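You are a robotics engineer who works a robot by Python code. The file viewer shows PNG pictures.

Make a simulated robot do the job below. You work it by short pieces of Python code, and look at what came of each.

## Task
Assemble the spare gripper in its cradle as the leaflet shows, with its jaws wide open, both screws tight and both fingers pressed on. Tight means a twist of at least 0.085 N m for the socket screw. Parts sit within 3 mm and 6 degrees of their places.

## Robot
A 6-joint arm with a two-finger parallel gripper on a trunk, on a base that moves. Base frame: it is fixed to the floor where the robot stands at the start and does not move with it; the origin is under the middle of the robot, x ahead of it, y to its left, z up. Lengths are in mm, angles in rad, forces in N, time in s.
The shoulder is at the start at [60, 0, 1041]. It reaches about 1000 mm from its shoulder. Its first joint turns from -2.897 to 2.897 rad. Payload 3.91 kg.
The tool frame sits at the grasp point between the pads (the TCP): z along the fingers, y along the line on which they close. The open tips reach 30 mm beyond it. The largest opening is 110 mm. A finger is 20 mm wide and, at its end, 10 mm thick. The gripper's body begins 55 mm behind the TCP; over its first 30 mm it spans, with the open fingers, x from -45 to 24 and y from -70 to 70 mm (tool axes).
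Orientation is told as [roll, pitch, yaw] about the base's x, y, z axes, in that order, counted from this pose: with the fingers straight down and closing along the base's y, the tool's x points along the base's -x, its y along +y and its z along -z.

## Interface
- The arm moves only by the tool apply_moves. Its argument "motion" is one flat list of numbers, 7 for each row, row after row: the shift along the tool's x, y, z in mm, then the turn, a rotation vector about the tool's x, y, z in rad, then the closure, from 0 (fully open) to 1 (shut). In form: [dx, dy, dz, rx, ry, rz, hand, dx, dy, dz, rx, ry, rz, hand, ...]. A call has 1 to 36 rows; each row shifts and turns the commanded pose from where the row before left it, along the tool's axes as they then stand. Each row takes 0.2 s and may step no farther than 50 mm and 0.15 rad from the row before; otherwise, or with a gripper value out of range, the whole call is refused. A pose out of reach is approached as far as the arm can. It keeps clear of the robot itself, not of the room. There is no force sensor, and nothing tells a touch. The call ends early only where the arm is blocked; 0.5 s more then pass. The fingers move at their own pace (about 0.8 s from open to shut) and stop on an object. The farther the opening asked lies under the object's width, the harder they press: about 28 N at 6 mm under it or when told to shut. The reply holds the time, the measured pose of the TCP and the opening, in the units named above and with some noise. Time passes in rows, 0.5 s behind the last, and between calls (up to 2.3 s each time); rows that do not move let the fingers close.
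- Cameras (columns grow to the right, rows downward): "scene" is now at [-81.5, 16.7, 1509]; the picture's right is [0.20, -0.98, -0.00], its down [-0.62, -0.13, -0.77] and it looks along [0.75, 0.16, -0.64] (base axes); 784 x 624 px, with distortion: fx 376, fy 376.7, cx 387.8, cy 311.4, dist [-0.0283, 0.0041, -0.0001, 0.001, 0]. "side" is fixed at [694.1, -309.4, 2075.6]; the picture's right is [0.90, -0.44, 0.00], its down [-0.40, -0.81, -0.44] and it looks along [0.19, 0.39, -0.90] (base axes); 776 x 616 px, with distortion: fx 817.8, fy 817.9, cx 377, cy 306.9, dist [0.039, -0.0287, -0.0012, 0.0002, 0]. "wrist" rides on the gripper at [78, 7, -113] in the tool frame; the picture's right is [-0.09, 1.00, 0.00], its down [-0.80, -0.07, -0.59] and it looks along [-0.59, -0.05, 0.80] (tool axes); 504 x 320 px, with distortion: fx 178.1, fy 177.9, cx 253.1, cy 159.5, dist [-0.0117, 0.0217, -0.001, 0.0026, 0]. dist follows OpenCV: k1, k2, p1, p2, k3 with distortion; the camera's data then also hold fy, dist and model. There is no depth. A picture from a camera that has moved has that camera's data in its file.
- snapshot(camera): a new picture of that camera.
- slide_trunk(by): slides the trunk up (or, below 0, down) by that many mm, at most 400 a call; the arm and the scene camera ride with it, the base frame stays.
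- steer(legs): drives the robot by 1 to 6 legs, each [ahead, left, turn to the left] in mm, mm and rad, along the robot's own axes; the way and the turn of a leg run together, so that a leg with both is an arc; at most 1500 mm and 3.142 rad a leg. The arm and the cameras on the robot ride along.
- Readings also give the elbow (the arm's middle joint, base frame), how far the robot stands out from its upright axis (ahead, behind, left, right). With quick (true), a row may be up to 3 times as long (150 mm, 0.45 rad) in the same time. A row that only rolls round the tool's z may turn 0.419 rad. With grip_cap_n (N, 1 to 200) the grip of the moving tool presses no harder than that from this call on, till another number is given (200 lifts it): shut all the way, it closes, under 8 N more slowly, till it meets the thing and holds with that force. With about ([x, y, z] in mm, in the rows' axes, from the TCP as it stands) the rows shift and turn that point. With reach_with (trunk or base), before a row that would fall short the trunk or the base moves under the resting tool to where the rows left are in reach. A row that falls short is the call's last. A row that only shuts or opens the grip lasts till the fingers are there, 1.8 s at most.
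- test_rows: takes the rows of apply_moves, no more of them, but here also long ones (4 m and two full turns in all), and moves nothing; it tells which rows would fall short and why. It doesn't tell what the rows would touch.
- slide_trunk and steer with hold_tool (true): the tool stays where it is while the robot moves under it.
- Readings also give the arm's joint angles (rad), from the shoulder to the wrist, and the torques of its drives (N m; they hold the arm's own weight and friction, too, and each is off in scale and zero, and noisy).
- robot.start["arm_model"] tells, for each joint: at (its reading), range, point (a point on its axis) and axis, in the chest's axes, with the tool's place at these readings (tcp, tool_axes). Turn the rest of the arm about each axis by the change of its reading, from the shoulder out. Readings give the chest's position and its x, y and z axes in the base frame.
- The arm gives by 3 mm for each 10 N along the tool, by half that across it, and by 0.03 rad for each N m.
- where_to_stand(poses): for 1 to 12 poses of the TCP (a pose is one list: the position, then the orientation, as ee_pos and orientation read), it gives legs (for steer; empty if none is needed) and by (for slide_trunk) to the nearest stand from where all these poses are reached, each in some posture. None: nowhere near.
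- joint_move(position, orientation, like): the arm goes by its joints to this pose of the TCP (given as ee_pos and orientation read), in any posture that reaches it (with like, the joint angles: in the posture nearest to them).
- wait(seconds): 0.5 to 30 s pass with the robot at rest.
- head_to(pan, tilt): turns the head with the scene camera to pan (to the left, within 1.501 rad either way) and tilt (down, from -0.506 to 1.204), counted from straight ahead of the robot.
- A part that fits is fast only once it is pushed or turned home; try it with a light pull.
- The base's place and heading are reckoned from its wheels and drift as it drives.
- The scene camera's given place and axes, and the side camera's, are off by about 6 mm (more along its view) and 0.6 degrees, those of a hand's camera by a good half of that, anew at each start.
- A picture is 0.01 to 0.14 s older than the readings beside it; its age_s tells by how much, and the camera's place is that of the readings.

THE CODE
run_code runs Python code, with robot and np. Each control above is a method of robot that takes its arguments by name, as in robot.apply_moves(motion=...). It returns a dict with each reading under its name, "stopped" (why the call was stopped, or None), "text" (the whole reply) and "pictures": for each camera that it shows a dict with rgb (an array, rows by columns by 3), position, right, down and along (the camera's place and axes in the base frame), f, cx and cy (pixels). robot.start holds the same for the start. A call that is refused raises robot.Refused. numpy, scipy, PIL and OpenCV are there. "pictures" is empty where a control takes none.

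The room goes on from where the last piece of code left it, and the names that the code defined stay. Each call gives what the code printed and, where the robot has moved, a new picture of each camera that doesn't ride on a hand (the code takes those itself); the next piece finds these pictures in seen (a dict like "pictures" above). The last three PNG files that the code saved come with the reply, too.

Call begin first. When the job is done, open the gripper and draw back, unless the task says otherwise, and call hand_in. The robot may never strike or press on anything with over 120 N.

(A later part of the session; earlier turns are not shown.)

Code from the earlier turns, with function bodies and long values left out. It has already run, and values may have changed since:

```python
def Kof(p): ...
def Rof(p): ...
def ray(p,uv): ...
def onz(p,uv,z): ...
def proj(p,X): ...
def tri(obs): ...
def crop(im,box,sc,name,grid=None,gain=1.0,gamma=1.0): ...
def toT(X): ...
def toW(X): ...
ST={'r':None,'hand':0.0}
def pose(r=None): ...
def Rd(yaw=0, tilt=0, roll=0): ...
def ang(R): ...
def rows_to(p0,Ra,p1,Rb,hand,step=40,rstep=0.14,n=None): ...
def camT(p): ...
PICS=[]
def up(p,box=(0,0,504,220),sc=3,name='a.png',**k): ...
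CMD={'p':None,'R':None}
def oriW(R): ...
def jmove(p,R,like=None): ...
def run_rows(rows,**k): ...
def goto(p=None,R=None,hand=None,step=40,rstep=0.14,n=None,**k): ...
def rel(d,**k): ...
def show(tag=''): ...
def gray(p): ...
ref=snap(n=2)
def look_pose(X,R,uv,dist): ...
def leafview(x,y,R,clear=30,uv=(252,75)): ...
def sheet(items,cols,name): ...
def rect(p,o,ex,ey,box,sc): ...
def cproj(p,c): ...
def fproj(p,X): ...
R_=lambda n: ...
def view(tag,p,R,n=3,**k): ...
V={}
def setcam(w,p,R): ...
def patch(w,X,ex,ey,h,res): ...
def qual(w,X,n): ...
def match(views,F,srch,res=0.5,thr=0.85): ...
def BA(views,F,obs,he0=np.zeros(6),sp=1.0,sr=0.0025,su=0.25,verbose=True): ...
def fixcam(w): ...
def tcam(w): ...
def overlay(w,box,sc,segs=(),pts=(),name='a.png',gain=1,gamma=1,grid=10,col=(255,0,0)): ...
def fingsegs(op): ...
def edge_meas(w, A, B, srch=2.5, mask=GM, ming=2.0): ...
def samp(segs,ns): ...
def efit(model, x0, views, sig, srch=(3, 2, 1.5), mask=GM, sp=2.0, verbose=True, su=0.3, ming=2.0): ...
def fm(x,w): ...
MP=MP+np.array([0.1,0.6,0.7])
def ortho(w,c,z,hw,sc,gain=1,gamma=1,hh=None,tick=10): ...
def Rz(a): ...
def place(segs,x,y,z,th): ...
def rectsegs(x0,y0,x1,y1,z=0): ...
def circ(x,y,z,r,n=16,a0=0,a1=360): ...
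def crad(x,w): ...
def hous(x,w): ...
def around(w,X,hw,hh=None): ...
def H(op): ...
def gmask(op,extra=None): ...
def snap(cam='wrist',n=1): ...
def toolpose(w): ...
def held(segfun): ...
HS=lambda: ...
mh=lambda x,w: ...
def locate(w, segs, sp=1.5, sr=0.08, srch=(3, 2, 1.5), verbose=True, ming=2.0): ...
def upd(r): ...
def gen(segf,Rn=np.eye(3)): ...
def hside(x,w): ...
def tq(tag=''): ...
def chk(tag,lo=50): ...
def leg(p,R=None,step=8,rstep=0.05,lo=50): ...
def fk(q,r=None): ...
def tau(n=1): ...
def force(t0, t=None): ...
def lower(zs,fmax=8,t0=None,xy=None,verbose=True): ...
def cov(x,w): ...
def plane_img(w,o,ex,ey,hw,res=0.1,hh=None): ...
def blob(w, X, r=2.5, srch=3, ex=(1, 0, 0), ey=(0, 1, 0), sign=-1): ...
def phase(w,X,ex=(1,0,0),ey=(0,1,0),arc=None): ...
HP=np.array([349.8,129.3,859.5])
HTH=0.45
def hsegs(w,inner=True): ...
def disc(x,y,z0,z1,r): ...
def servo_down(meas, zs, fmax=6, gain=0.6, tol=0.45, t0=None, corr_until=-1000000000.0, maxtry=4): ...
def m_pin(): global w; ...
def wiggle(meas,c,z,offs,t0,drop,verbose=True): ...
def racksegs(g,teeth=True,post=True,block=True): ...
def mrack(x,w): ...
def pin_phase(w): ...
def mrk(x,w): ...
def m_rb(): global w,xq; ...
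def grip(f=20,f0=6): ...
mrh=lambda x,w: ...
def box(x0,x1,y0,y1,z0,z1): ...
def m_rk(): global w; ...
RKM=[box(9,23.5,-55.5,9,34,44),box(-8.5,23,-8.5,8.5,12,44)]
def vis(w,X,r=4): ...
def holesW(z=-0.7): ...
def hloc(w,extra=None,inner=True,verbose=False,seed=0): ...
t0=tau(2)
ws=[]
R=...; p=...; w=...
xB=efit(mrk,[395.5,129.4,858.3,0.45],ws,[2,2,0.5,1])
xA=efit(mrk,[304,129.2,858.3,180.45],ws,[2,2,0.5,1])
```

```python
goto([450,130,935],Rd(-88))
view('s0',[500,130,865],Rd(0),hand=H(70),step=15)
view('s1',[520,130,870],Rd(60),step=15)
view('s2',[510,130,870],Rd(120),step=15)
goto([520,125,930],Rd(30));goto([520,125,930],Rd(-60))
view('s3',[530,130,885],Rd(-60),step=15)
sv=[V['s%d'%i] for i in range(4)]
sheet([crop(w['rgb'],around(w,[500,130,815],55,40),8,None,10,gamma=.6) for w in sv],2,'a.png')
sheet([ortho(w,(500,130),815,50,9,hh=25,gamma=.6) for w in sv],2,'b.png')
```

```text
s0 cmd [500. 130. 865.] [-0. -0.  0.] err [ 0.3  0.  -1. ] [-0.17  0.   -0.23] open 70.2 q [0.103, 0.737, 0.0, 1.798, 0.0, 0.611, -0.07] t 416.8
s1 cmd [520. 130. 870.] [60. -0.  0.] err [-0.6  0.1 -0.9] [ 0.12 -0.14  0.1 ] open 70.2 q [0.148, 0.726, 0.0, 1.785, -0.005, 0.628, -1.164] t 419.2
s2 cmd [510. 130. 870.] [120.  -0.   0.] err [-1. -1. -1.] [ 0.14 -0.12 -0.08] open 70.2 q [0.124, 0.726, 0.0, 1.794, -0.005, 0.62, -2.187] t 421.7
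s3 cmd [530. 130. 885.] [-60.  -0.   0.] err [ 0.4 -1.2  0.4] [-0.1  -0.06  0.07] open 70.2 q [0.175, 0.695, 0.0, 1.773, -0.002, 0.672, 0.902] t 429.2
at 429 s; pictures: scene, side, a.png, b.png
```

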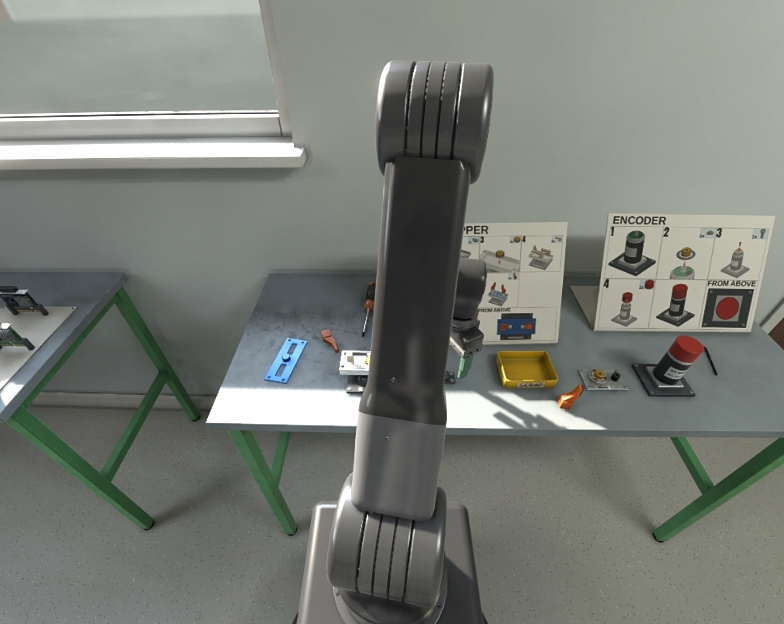

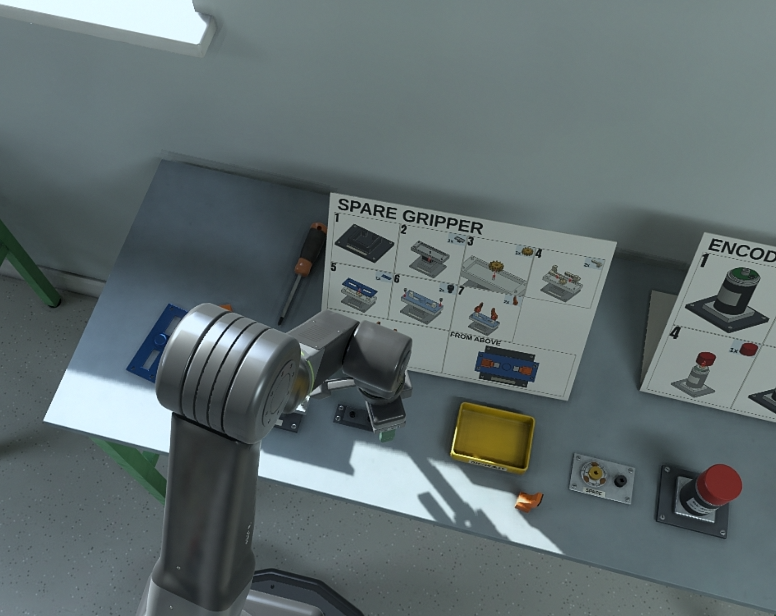

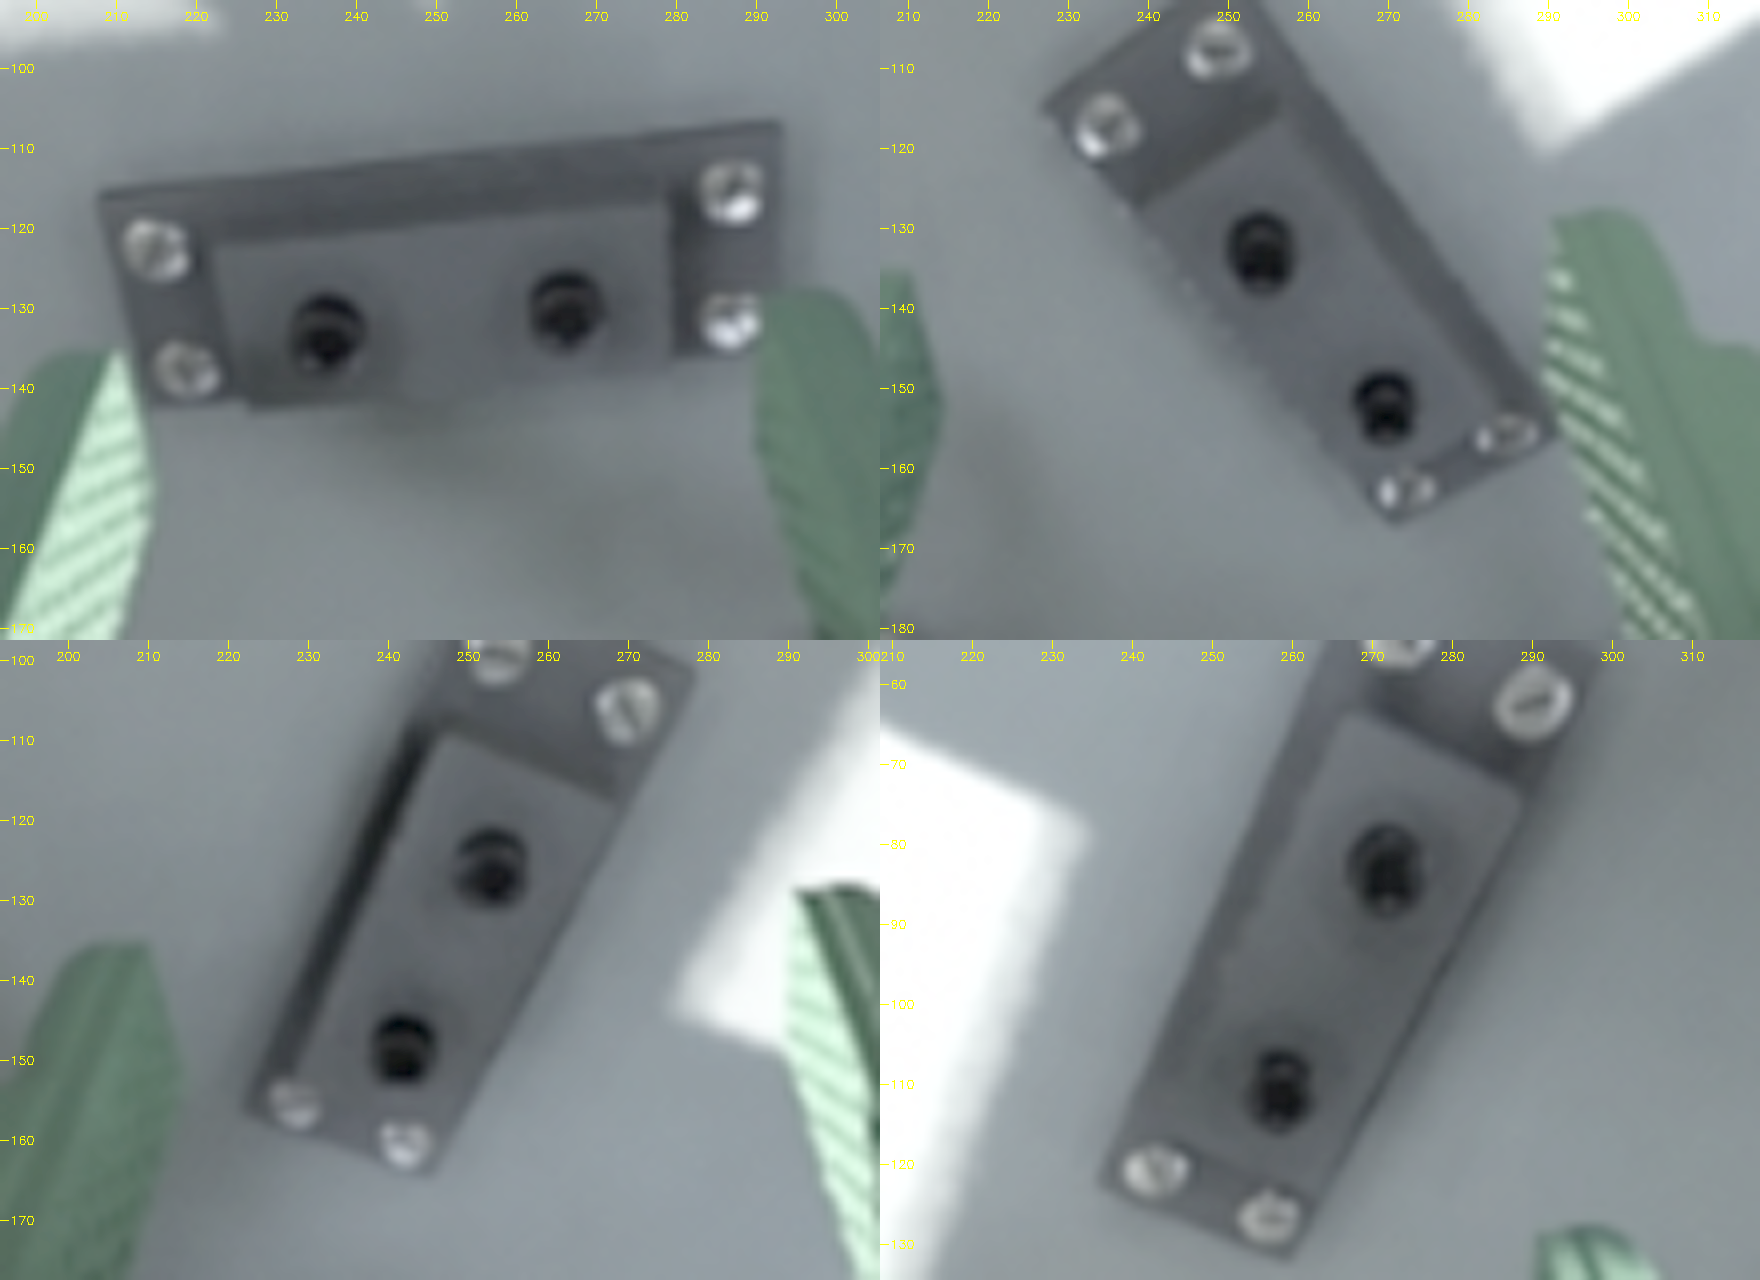

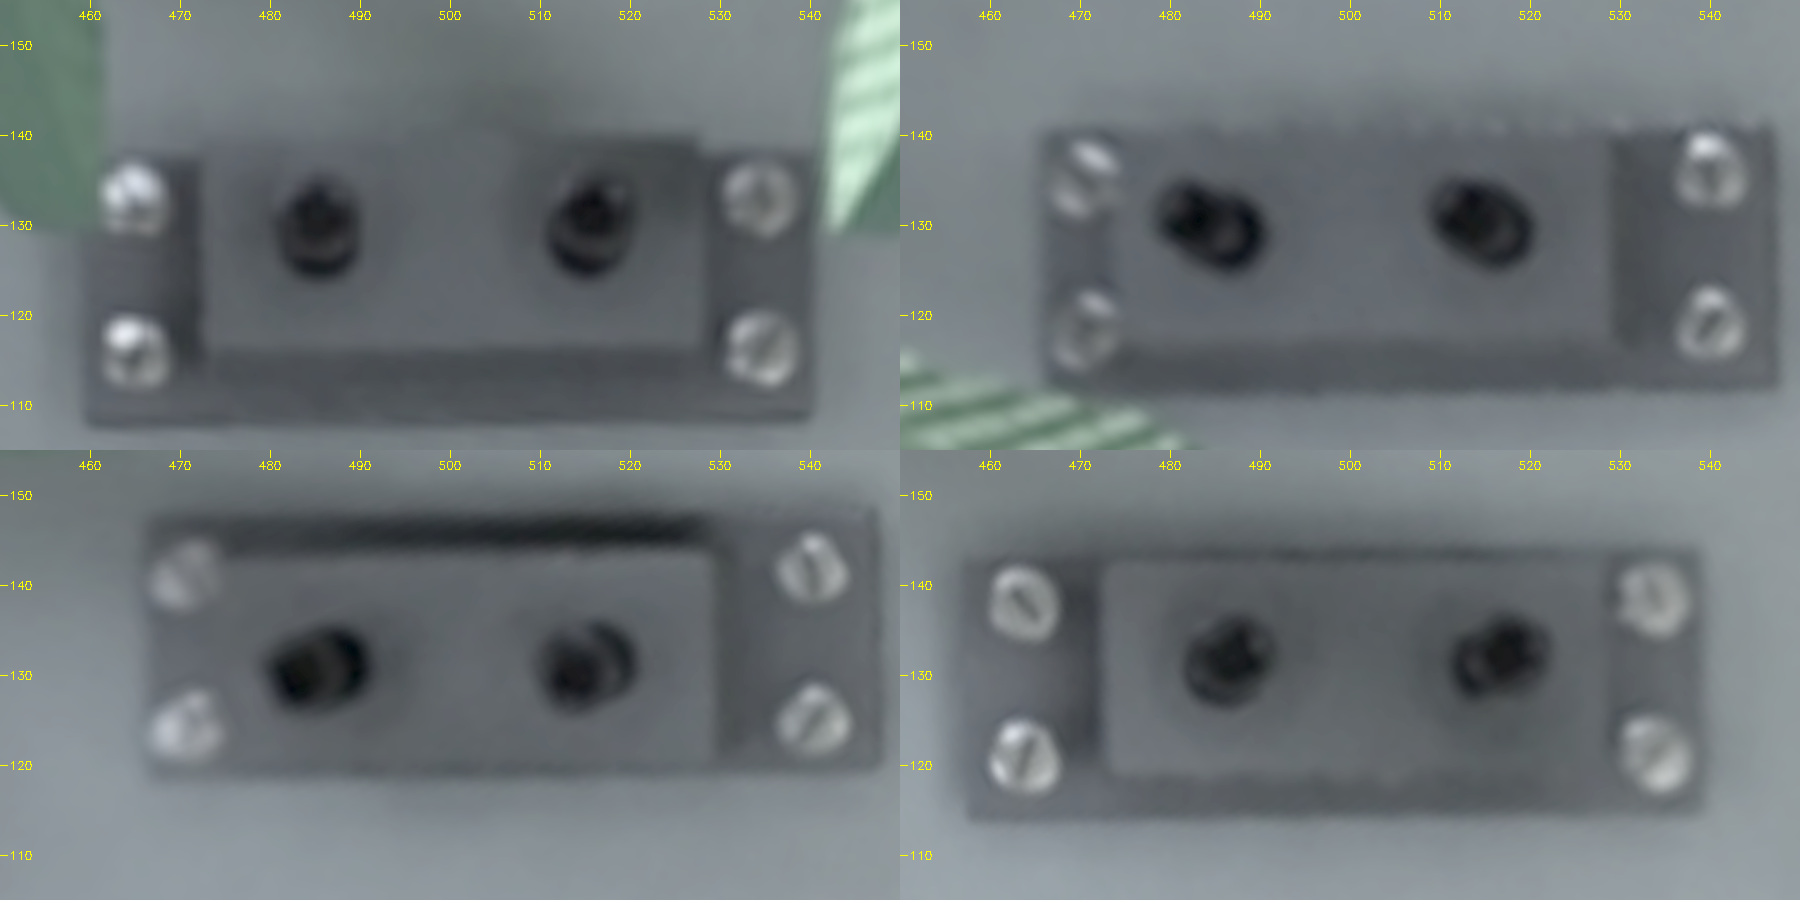

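```python
lv=[w for w in PICS if w['cam']=='wrist' and w['id']>=V['g0']['id']-60 and abs(w['cmd'][0][0]-350)<50 and abs(w['cmd'][0][1]-135)<30 and abs(ang(w['cmd'][1])[0])<10 and w['cmd'][0][2]<930]
print(len(lv));lv=lv[::6]+[V['g0'],V['g2'],V['g3']]
def lm(x,w=None):
    cx,cy,z,th,lx0,lx1,ly0,ly1,hb=x
    S=place([[(-55,-47.6,0),(55,-47.6,0)],[(-55,-47.6,0),(-55,-25,0)],[(55,-47.6,0),(55,-25,0)]]+rectsegs(lx0,ly0,lx1,ly1,0.2),cx,cy,z,th)
    S+=place([[(-68,-28,-hb),(68,-28,-hb)]],*HP,HTH)
    return S
xl=efit(lm,[350,128.3,806.4,0.57,-28.5,28.5,-44,-34,15],lv,[2,2,1,1,2,2,2,2,2],srch=(2.5,1.5,1.2))
sheet([overlay(w,(130,40,370,150),4,lm(xl),name=None) for w in (lv[0],lv[len(lv)//2],lv[-4],lv[-1])],2,'a.png')
goto([450,110,950],Rd(0),hand=H(40));goto([200,150,950],Rd(50))
view('cv0',[140,165,890],Rd(80),step=20)
sheet([ortho(w,(135,170),803,50,5,hh=80) for w in (V['cv0'],V['d3'])],2,'b.png')
```

```text
93
fit [351.08 128.36 806.43  -0.34 -28.3   28.43 -43.88 -34.33  17.18] sd [0.05 0.03 0.11 0.06 0.09 0.09 0.05 0.05 0.08] n 3019 med 0.27
cv0 cmd [140. 165. 890.] [80. -0.  0.] err [ 0.6 -0.   0.2] [-0.04  0.12 -0.02] open 39.8 q [-0.63, 0.812, 0.0, 1.491, 0.003, 0.836, -0.738] t 435.9
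at 436 s; pictures: scene, side, a.png, b.png
```

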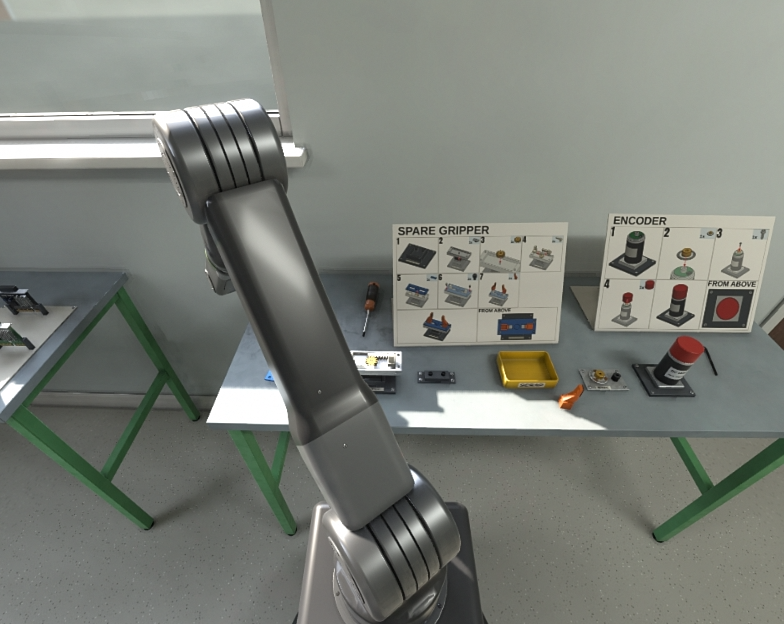

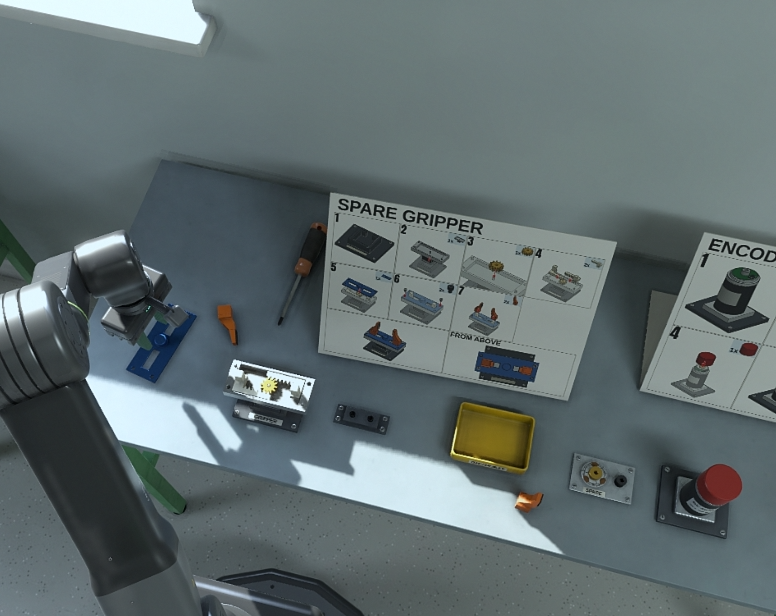

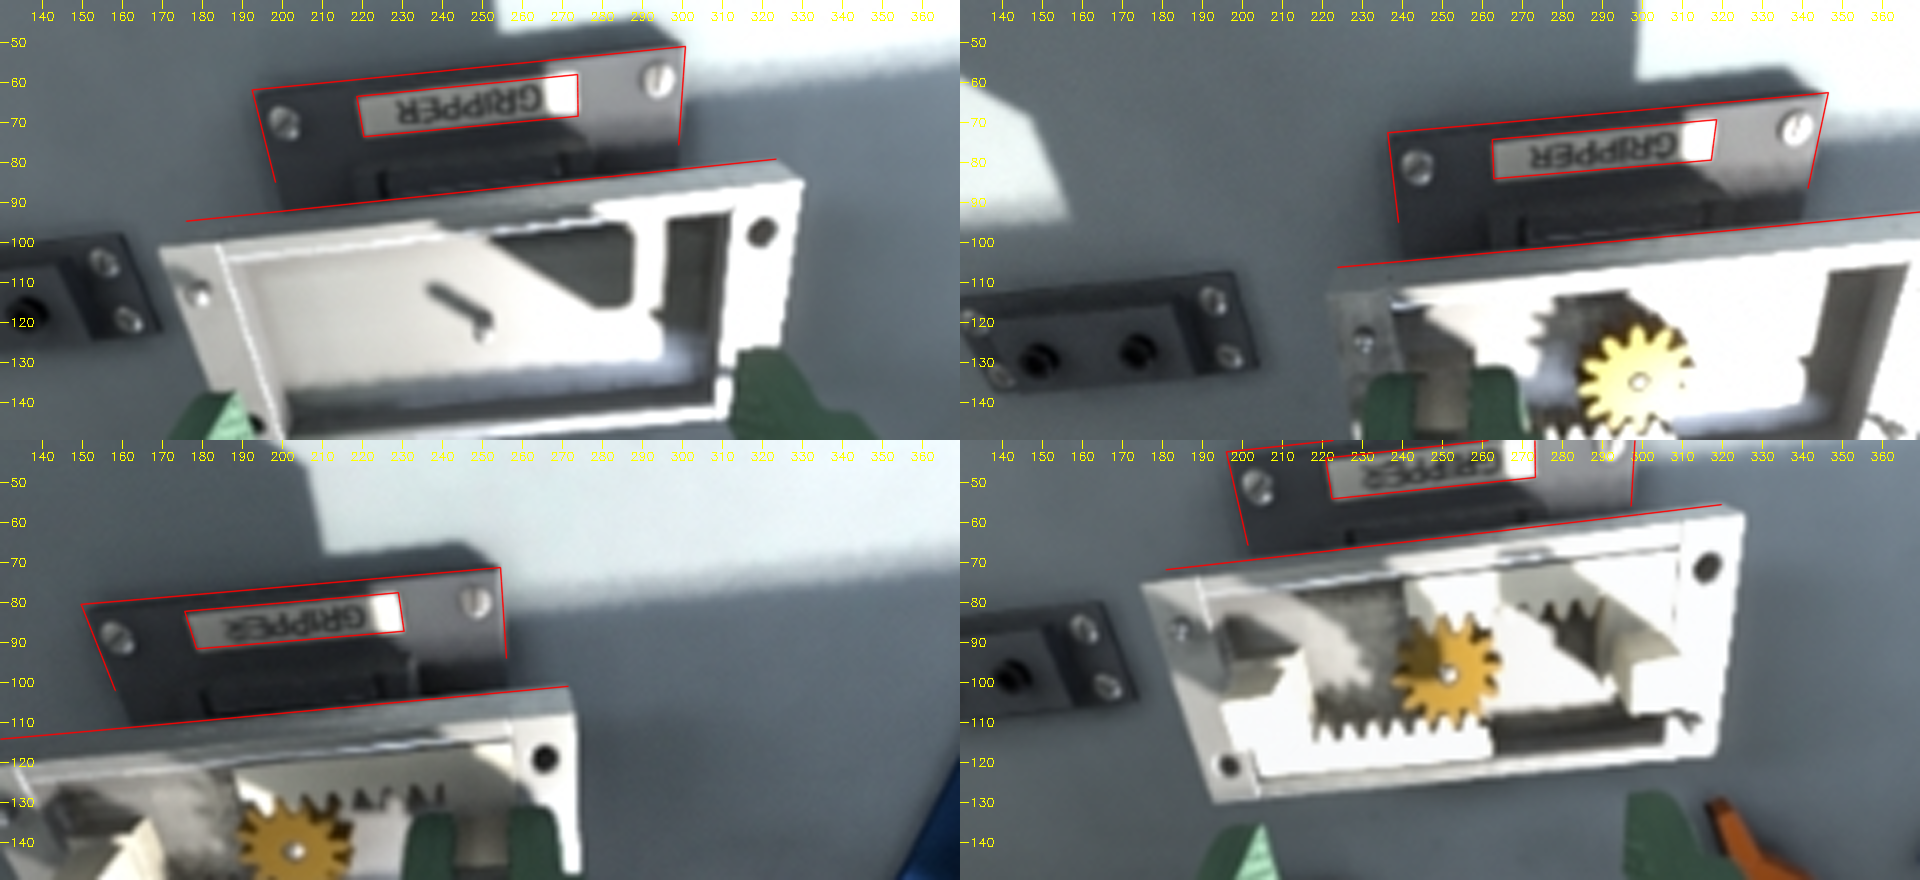

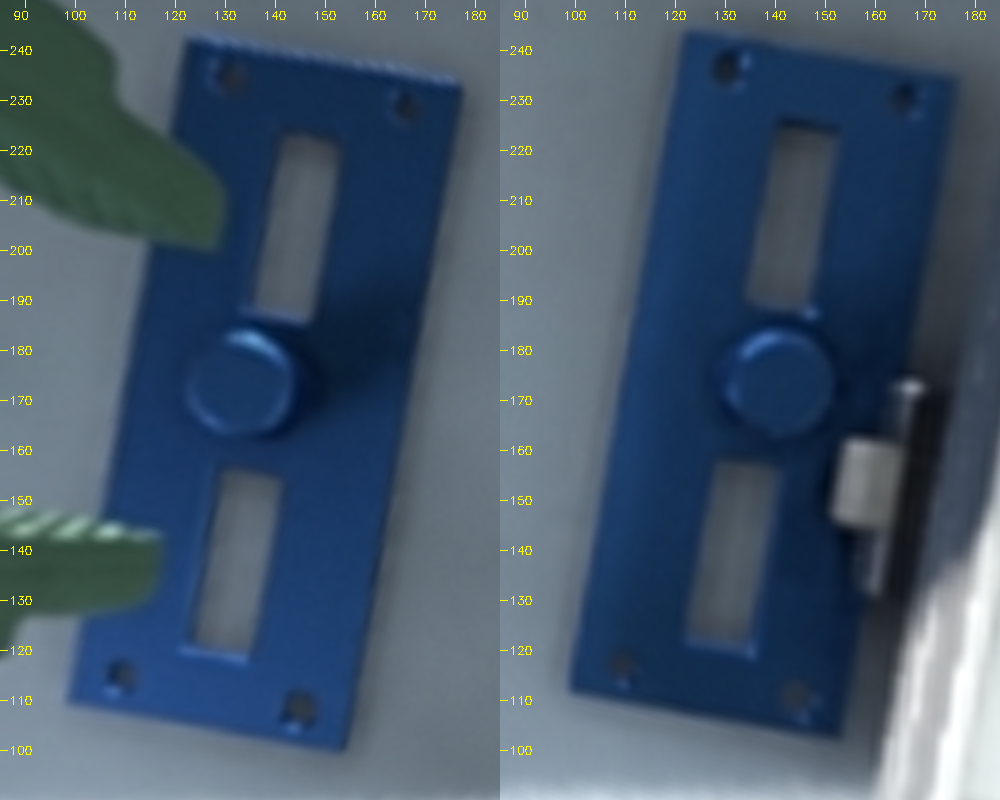

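```python
def plate(c,a,b,t,x0=0,y0=0,hole=False):
    # outline of a plate (top at z=0, thickness t) as seen from c
    S=[]
    for p,q,out in [((-a,-b),(a,-b),c[1]<y0-b),((a,-b),(a,b),c[0]>x0+a),((a,b),(-a,b),c[1]>y0+b),((-a,b),(-a,-b),c[0]<x0-a)]:
        z=-t if (out!=hole) else 0
        S.append([(p[0]+x0,p[1]+y0,z),(q[0]+x0,q[1]+y0,z)])
    return S
CG=[68,28,4,34,19,7]
def covsegs(c,g=None):
    a,b,t,sx,sa,sb=CG if g is None else g
    return plate(c,a,b,t)+plate(c,sa,sb,t,sx,0,True)+plate(c,sa,sb,t,-sx,0,True)
def mcov(x,w):
    c=(w['position']-np.array(x[:3]))@Rz(x[3]);c=np.round(c/5)*5+.1
    return place(covsegs(w.setdefault('ccov',c),x[4:10] if len(x)>4 else None),*x[:4])
xo=efit(mcov,[166.5,166.5,803,90.3]+CG,[V['l0'],V['l1'],V['l2'],V['l4'],V['l5'],V['c0'],ref,PICS[3]],[2,2,2,1,1,1,1,1,1,1])
CG=list(xo[4:10])
w=V['cv0'];CV=efit(mcov,[138,171,803,80],[w],[2,2,0.7,2])
def m_cv():
    global w,xq
    w=snap();xq=efit(mcov,CV,[w],[2,2,1,1],verbose=False);p,R=toolpose(w);return p+R@np.array([0,-0.35,30])-xq[:3]
jmove([CV[0],CV[1],870],Rd(CV[3]),like=ST['r']['joint angles']); goto(hand=H(34)); t0=tau()
servo_down(m_cv,[855,845,838,835],t0=t0,fmax=5,tol=0.6)
overlay(w,(130,70,370,190),6,mcov(xq,w))
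```

```text
fit [166.41 165.99 802.98  90.52  67.36  28.06   2.63  34.09  18.85   6.74] sd [0.04 0.04 0.08 0.05 0.06 0.06 0.13 0.08 0.08 0.06] n 1358 med 0.24
fit [137.88 170.85 803.5   80.01] sd [0.13 0.11 0.29 0.13] n 184 med 0.15
cmd [136.6 171.4 855. ] e [ 0.49 -0.31 21.58] F [-0.2  0.4 -0.3] op 34.1 k 1
cmd [136.3 171.6 845. ] e [-0.39 -0.17 12.51] F [-0.   0.5 -1.5] op 34.1 k 0
cmd [136.5 171.7 838. ] e [-0.55  0.35  5.97] F [-0.1  0.2  0.2] op 34.1 k 0
cmd [136.8 171.5 835. ] e [0.83 0.14 2.62] F [ 0.2  0.4 -0.6] op 34.1 k 0
at 443 s; pictures: scene, side, a.png
```

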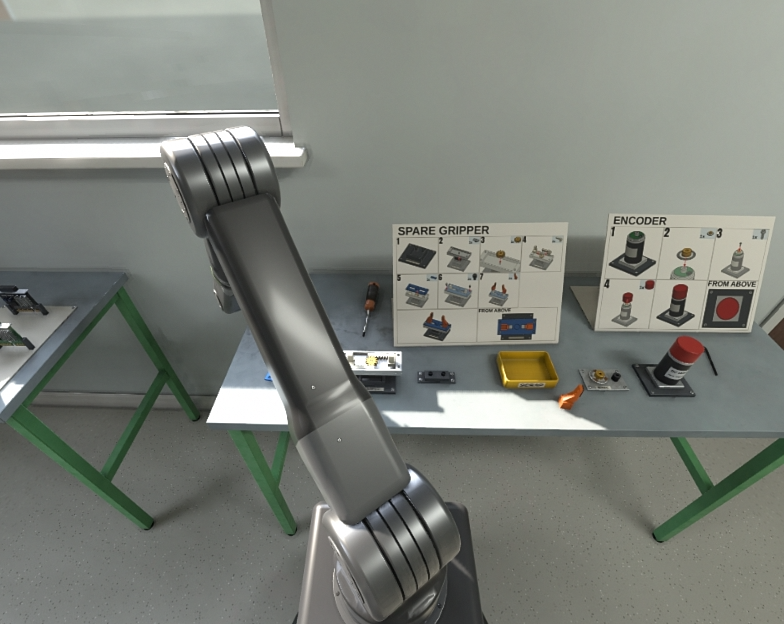

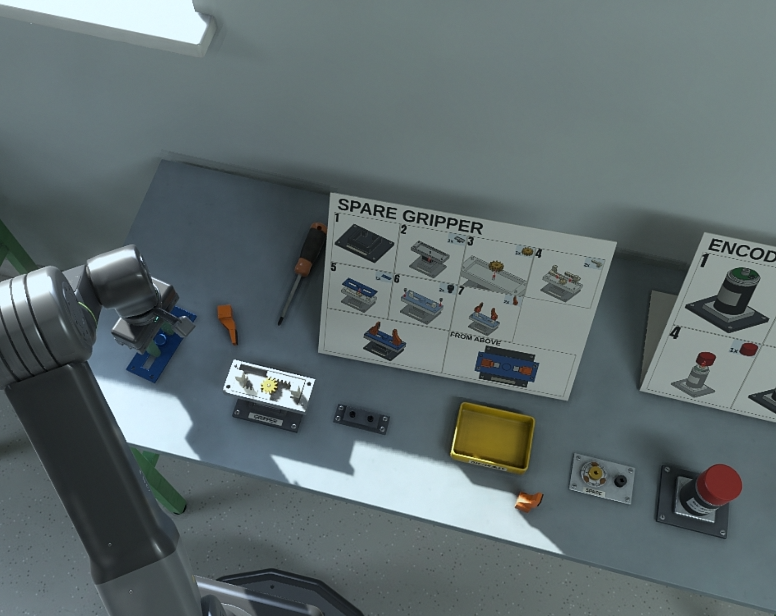

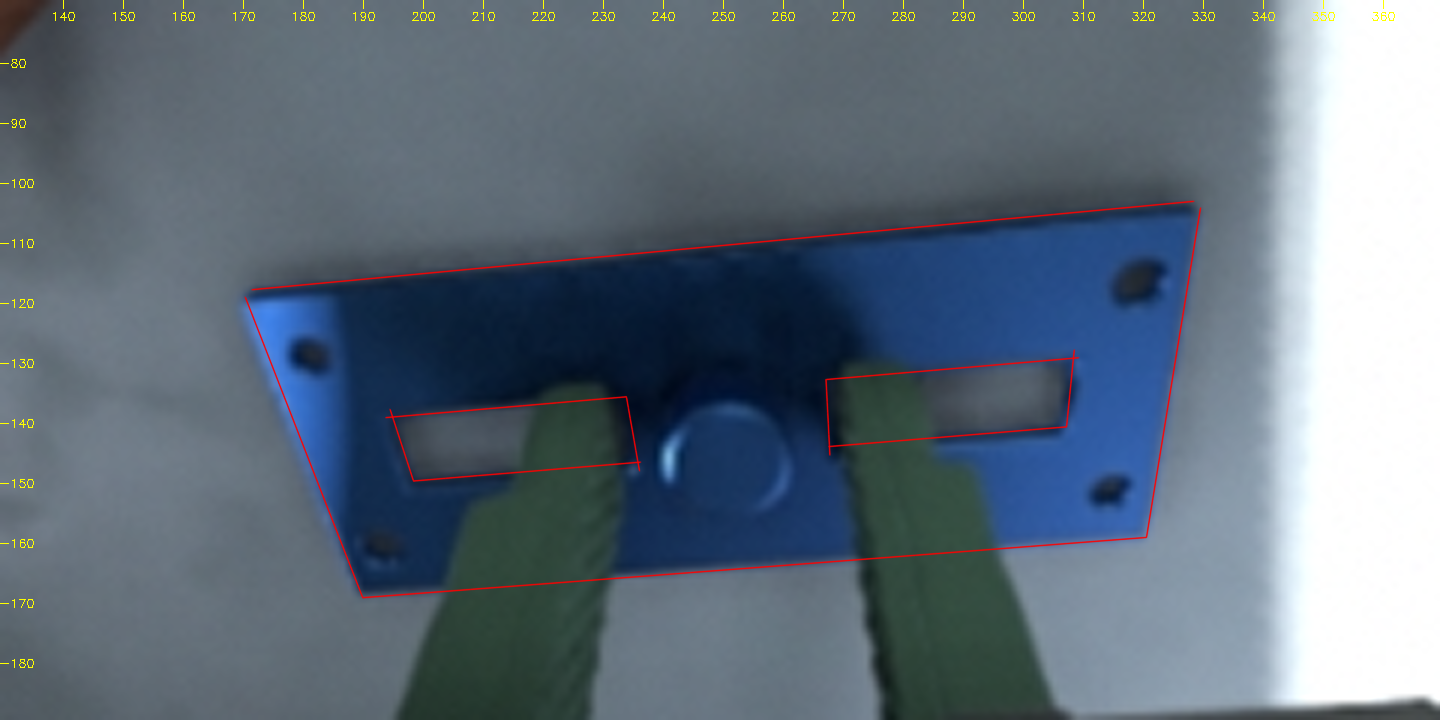

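```python
rel([-0.2,0,-0.7]); print(m_cv(),force(t0))
grip(28)
Rn_c=Rd(0).T
ccam=Rn_c.T@(MP-[0,0,32])
mch=lambda x,w:held(lambda:covsegs(ccam))(x,w,Rn_c)
w0=snap(n=3);xt=efit(mch,[0,-0.4,32,0,0,0],[tcam(w0)],[2,2,1.5,.3,.3,1])
rel([0,0,10],step=4);upd(robot.wait(seconds=0.5));tq()
w=snap(n=3);xt=efit(mch,xt,[tcam(w)],[2,2,1.5,.5,.5,1])
overlay(tcam(w),(130,70,370,190),6,mch(xt,w))
```

```text
[ 0.03  -0.083  2.783] [-0.132  0.521 -0.65 ]
grip 19.5 18.9
fit [ 0.07 -0.04 32.9  -0.04  0.32 -0.1 ] sd [0.13 0.17 0.22 0.26 0.25 0.16] n 178 med 0.19
 open 18.9 tq [0.38, -25.6, 0.41, -5.44, -0.62, 0.01, -0.16] t 448.0
fit [ 0.33 -0.37 32.21 -0.1   0.82 -0.25] sd [0.12 0.19 0.19 0.37 0.32 0.21] n 181 med 0.19
at 448 s; pictures: scene, side, a.png
```

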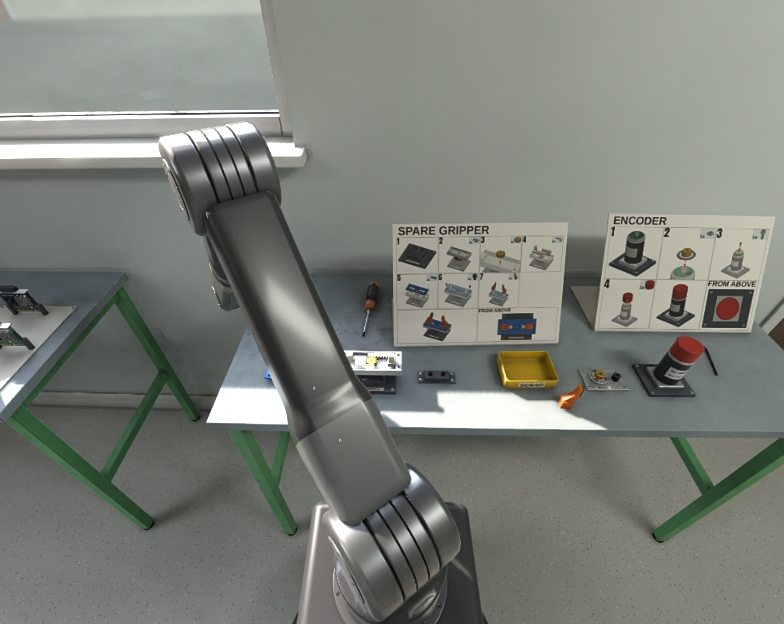

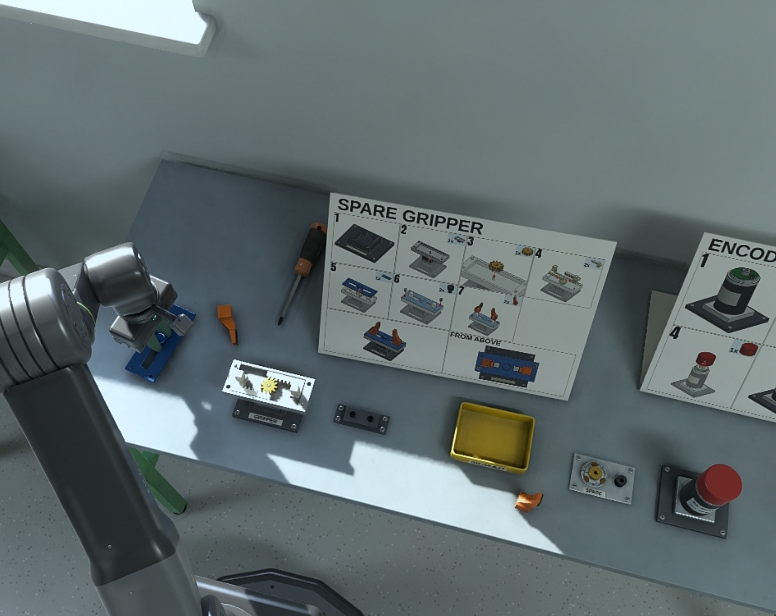

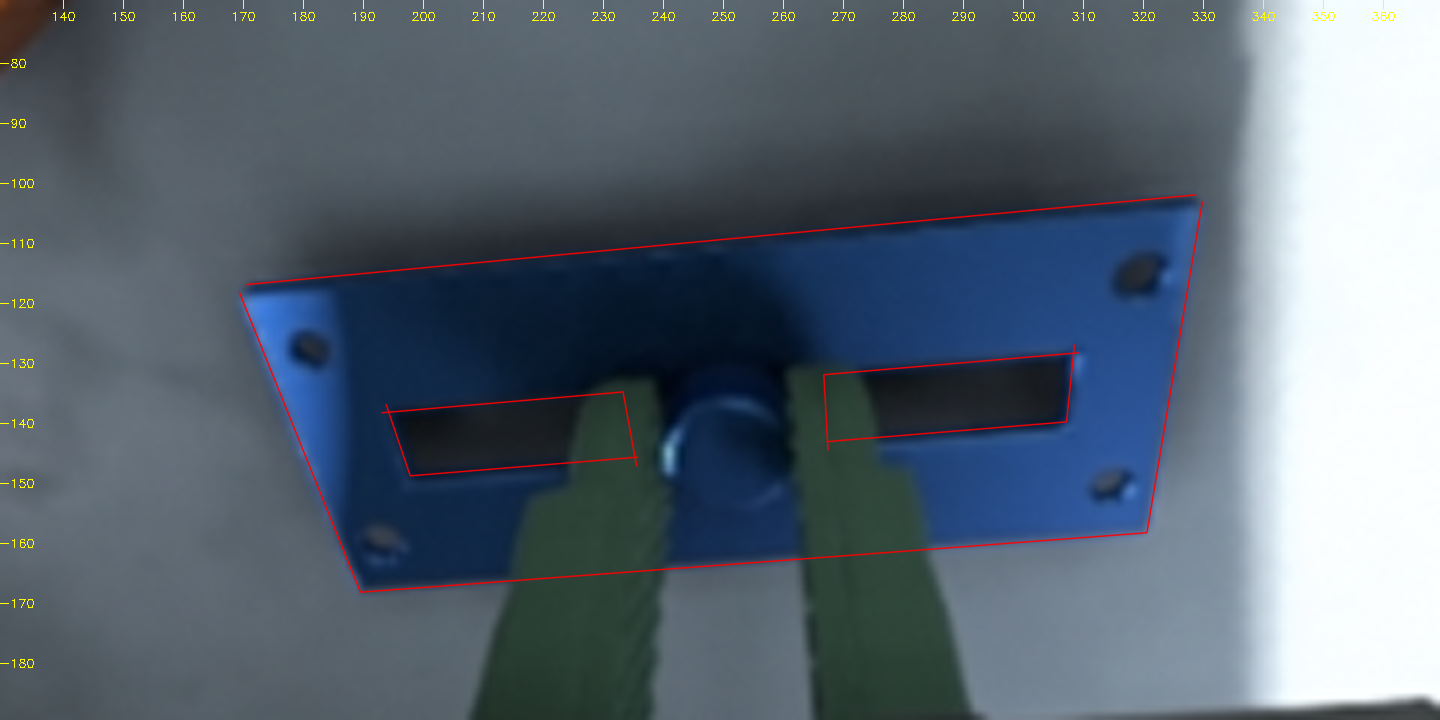

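```python
IMS=[]
leg([145,150,880],step=8,lo=15); leg([165,125,900],Rd(0.3),step=8,rstep=.06,lo=15); leg([220,129,935],step=10,lo=15); leg([349.5,128.3,935],step=10,lo=15)
jmove([349.5,128.3,926],Rd(0.3),like=ST['r']['joint angles']); upd(robot.wait(seconds=0.5))
CVM=[box(-28.5,29,-68,68,32,36)]
w=snap(n=3);xt=efit(mch,xt,[tcam(w)],[2,2,0.5,.3,.5,1])
def lloc(w,extra=None,verbose=False,top=False):
    if extra is not None: w['mask']=gmask(w['open'],extra)
    return locate(w,lm(xl)+(hsegs(w) if top else []),sp=1.5,sr=0.1,srch=(3,2,1.2),verbose=verbose,ming=3)
p,R=lloc(w,CVM,True,top=True);print(p,ang(R),pose()[0])
overlay(w,(130,40,370,190),6,lm(xl)+hsegs(w))
```

```text
[145. 150. 880.] open 18.9 tq [0.94, -24.44, 0.36, -5.94, -0.58, 0.17, -0.18] t 449.7
[165. 125. 900.] open 18.9 tq [0.67, -21.81, 0.43, -5.89, -0.55, 0.13, -0.19] t 454.9
[220. 129. 935.] open 18.9 tq [0.7, -19.76, 0.32, -6.23, -0.66, 0.15, -0.18] t 456.8
[349. 128. 935.] open 18.9 tq [0.75, -18.42, 0.42, -5.4, -0.71, -0.02, -0.19] t 459.8
fit [ 0.4  -0.16 31.98 -0.08  0.93 -0.1 ] sd [0.1  0.15 0.16 0.26 0.29 0.16] n 181 med 0.12
fit [ 1.22  1.73  0.1  -0.07  0.01 -0.03] sd [0.24 0.21 0.49 0.09 0.1  0.08] n 206 med 0.17
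[350.703 130.075 926.861] [ 0.37  -0.105  0.174] [350.217 128.12  926.4  ]
at 461 s; pictures: scene, side, a.png
```

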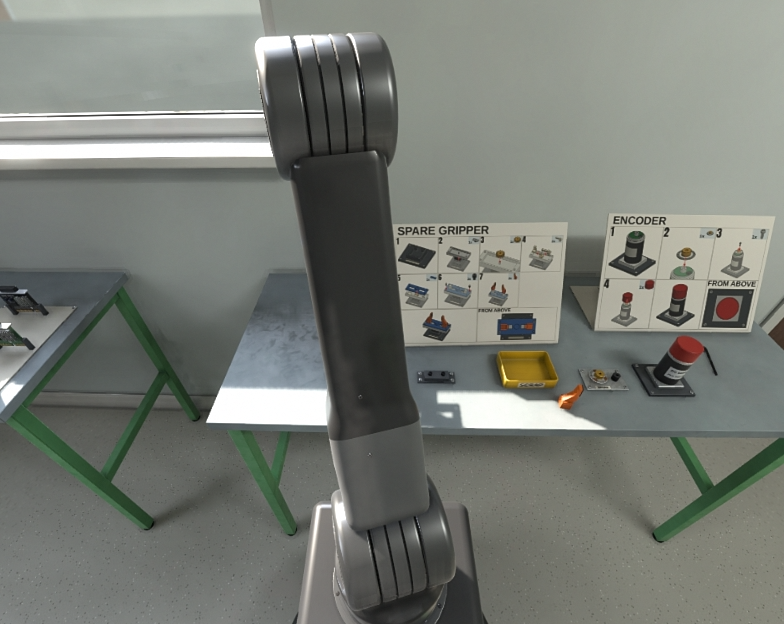

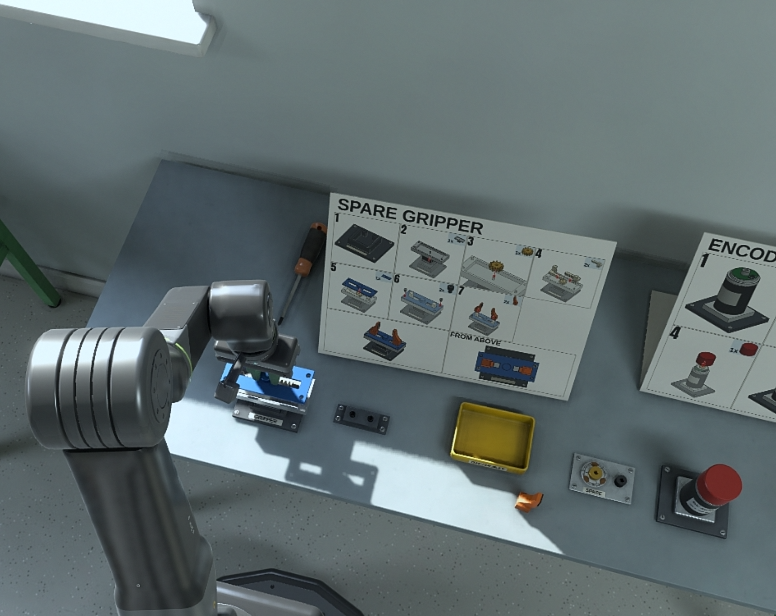

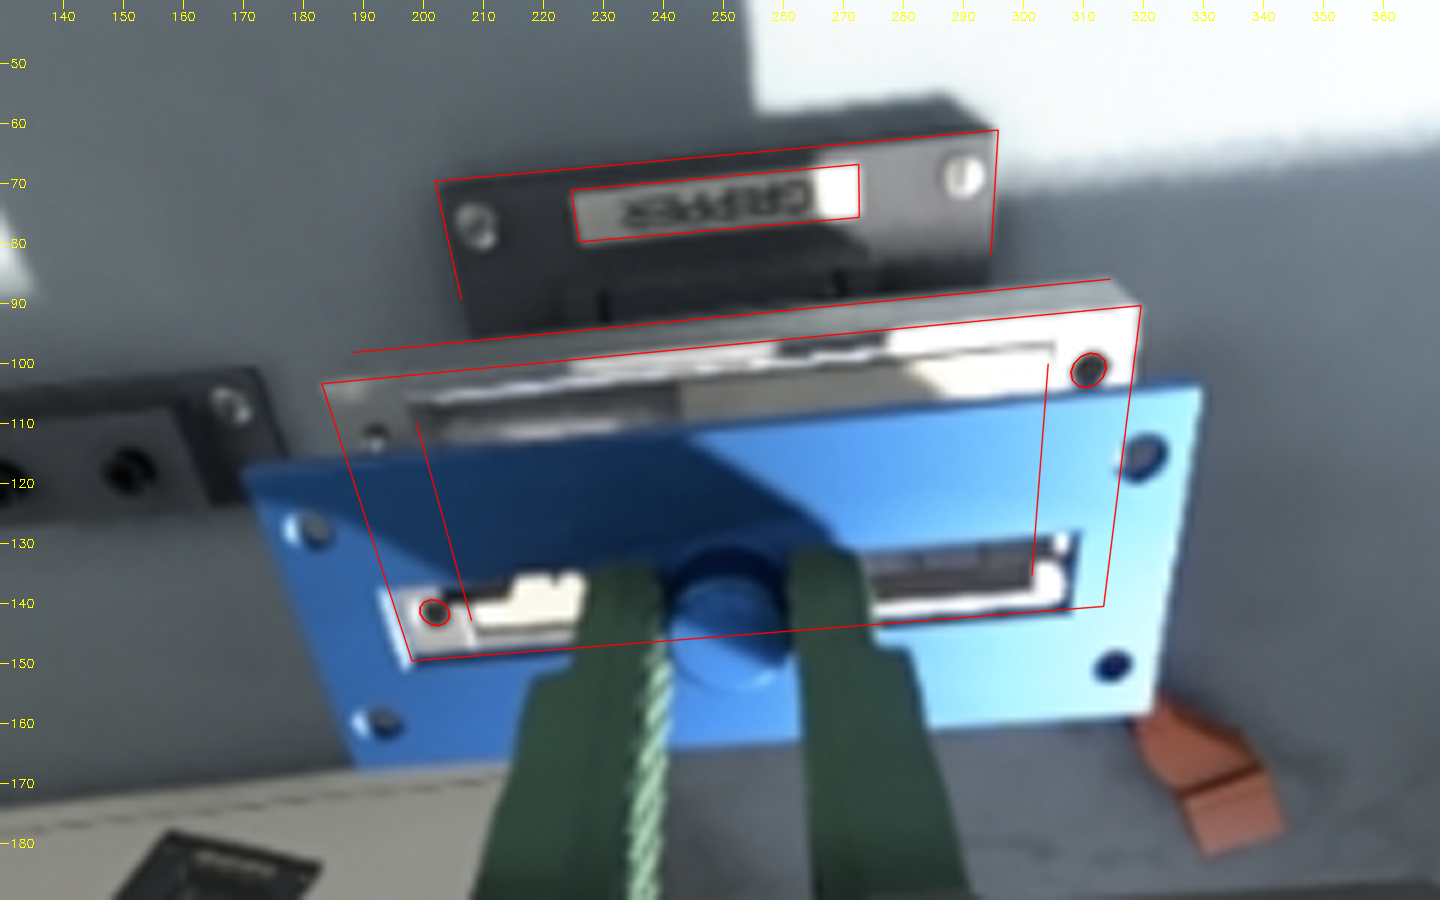

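```python
cv_t=np.array([0.25,-0.2,35.8]);cv_T=HP+[-0.2,0,0]
def m_cp():
    global w
    w=snap();p,R=lloc(w,CVM,top=True);return p+R@cv_t-cv_T
goto([348.8,127.6,922],Rd(0.4),step=3);t0=tau(2)
servo_down(m_cp,[920,919,918,917,916,915,913,911,909,907,905,903,902,901,900,899,898,897,896,895,894,893],t0=t0,corr_until=3,fmax=3.0,maxtry=2)
overlay(w,(130,40,370,190),6,lm(xl)+hsegs(w))
```

```text
cmd [348.3 127.5 920. ] e [ 0.41 -0.04 25.22] F [ 0.  -0.1  0.9] op 18.9 k 0
cmd [348.1 127.6 919. ] e [ 0.11 -0.4  24.78] F [ 0.1 -0.3  1.2] op 18.9 k 0
cmd [348.  127.8 918. ] e [-0.35  0.45 23.12] F [-0.3 -0.1  0.6] op 18.9 k 0
cmd [348.7 128.5 917. ] e [ 0.47 -0.63 21.97] F [-0.1  0.   0.3] op 18.9 k 2
cmd [349.  128.9 916. ] e [-0.28 -0.1  22.1 ] F [-0.1  0.5 -0.6] op 18.9 k 1
cmd [349.2 128.9 915. ] e [ 0.32 -0.14 19.87] F [-0.2 -0.1  1. ] op 18.9 k 0
cmd [348.8 128.1 913. ] e [-0.29  0.37 18.69] F [ 0.  -0.5  1.1] op 18.9 k 2
cmd [349.  127.9 911. ] e [ 0.27 -0.5  15.45] F [ 0.2 -0.4  0.9] op 18.9 k 0
cmd [348.8 128.2 909. ] e [ 0.3   0.39 11.97] F [-0.  -0.4 -0.7] op 18.9 k 0
cmd [348.6 128.  907. ] e [-0.04  0.22 10.14] F [ 0.  -0.4  0.2] op 18.9 k 0
cmd [348.6 127.8 905. ] e [0.58 0.05 8.72] F [-0.3  0.2 -0. ] op 18.9 k 0
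cmd [348.3 127.8 903. ] e [-0.56 -0.02  6.69] F [0.7 0.6 2.1] op 18.9 k 0
cmd [348.6 128.9 902. ] e [-0.13 -0.72  5.81] F [ 3.3 -1.5 -1.2] op 18.9 k 2
cmd [348.7 129.3 901. ] e [-0.01  0.17  4.21] F [ 1.9 -3.5  2.7] op 18.9 k 0
cmd [348.7 129.2 900. ] e [0.09 0.22 3.4 ] F [ 1.2 -2.8  3.3] op 18.9 k 0
at 473 s; pictures: scene, side, a.png
```

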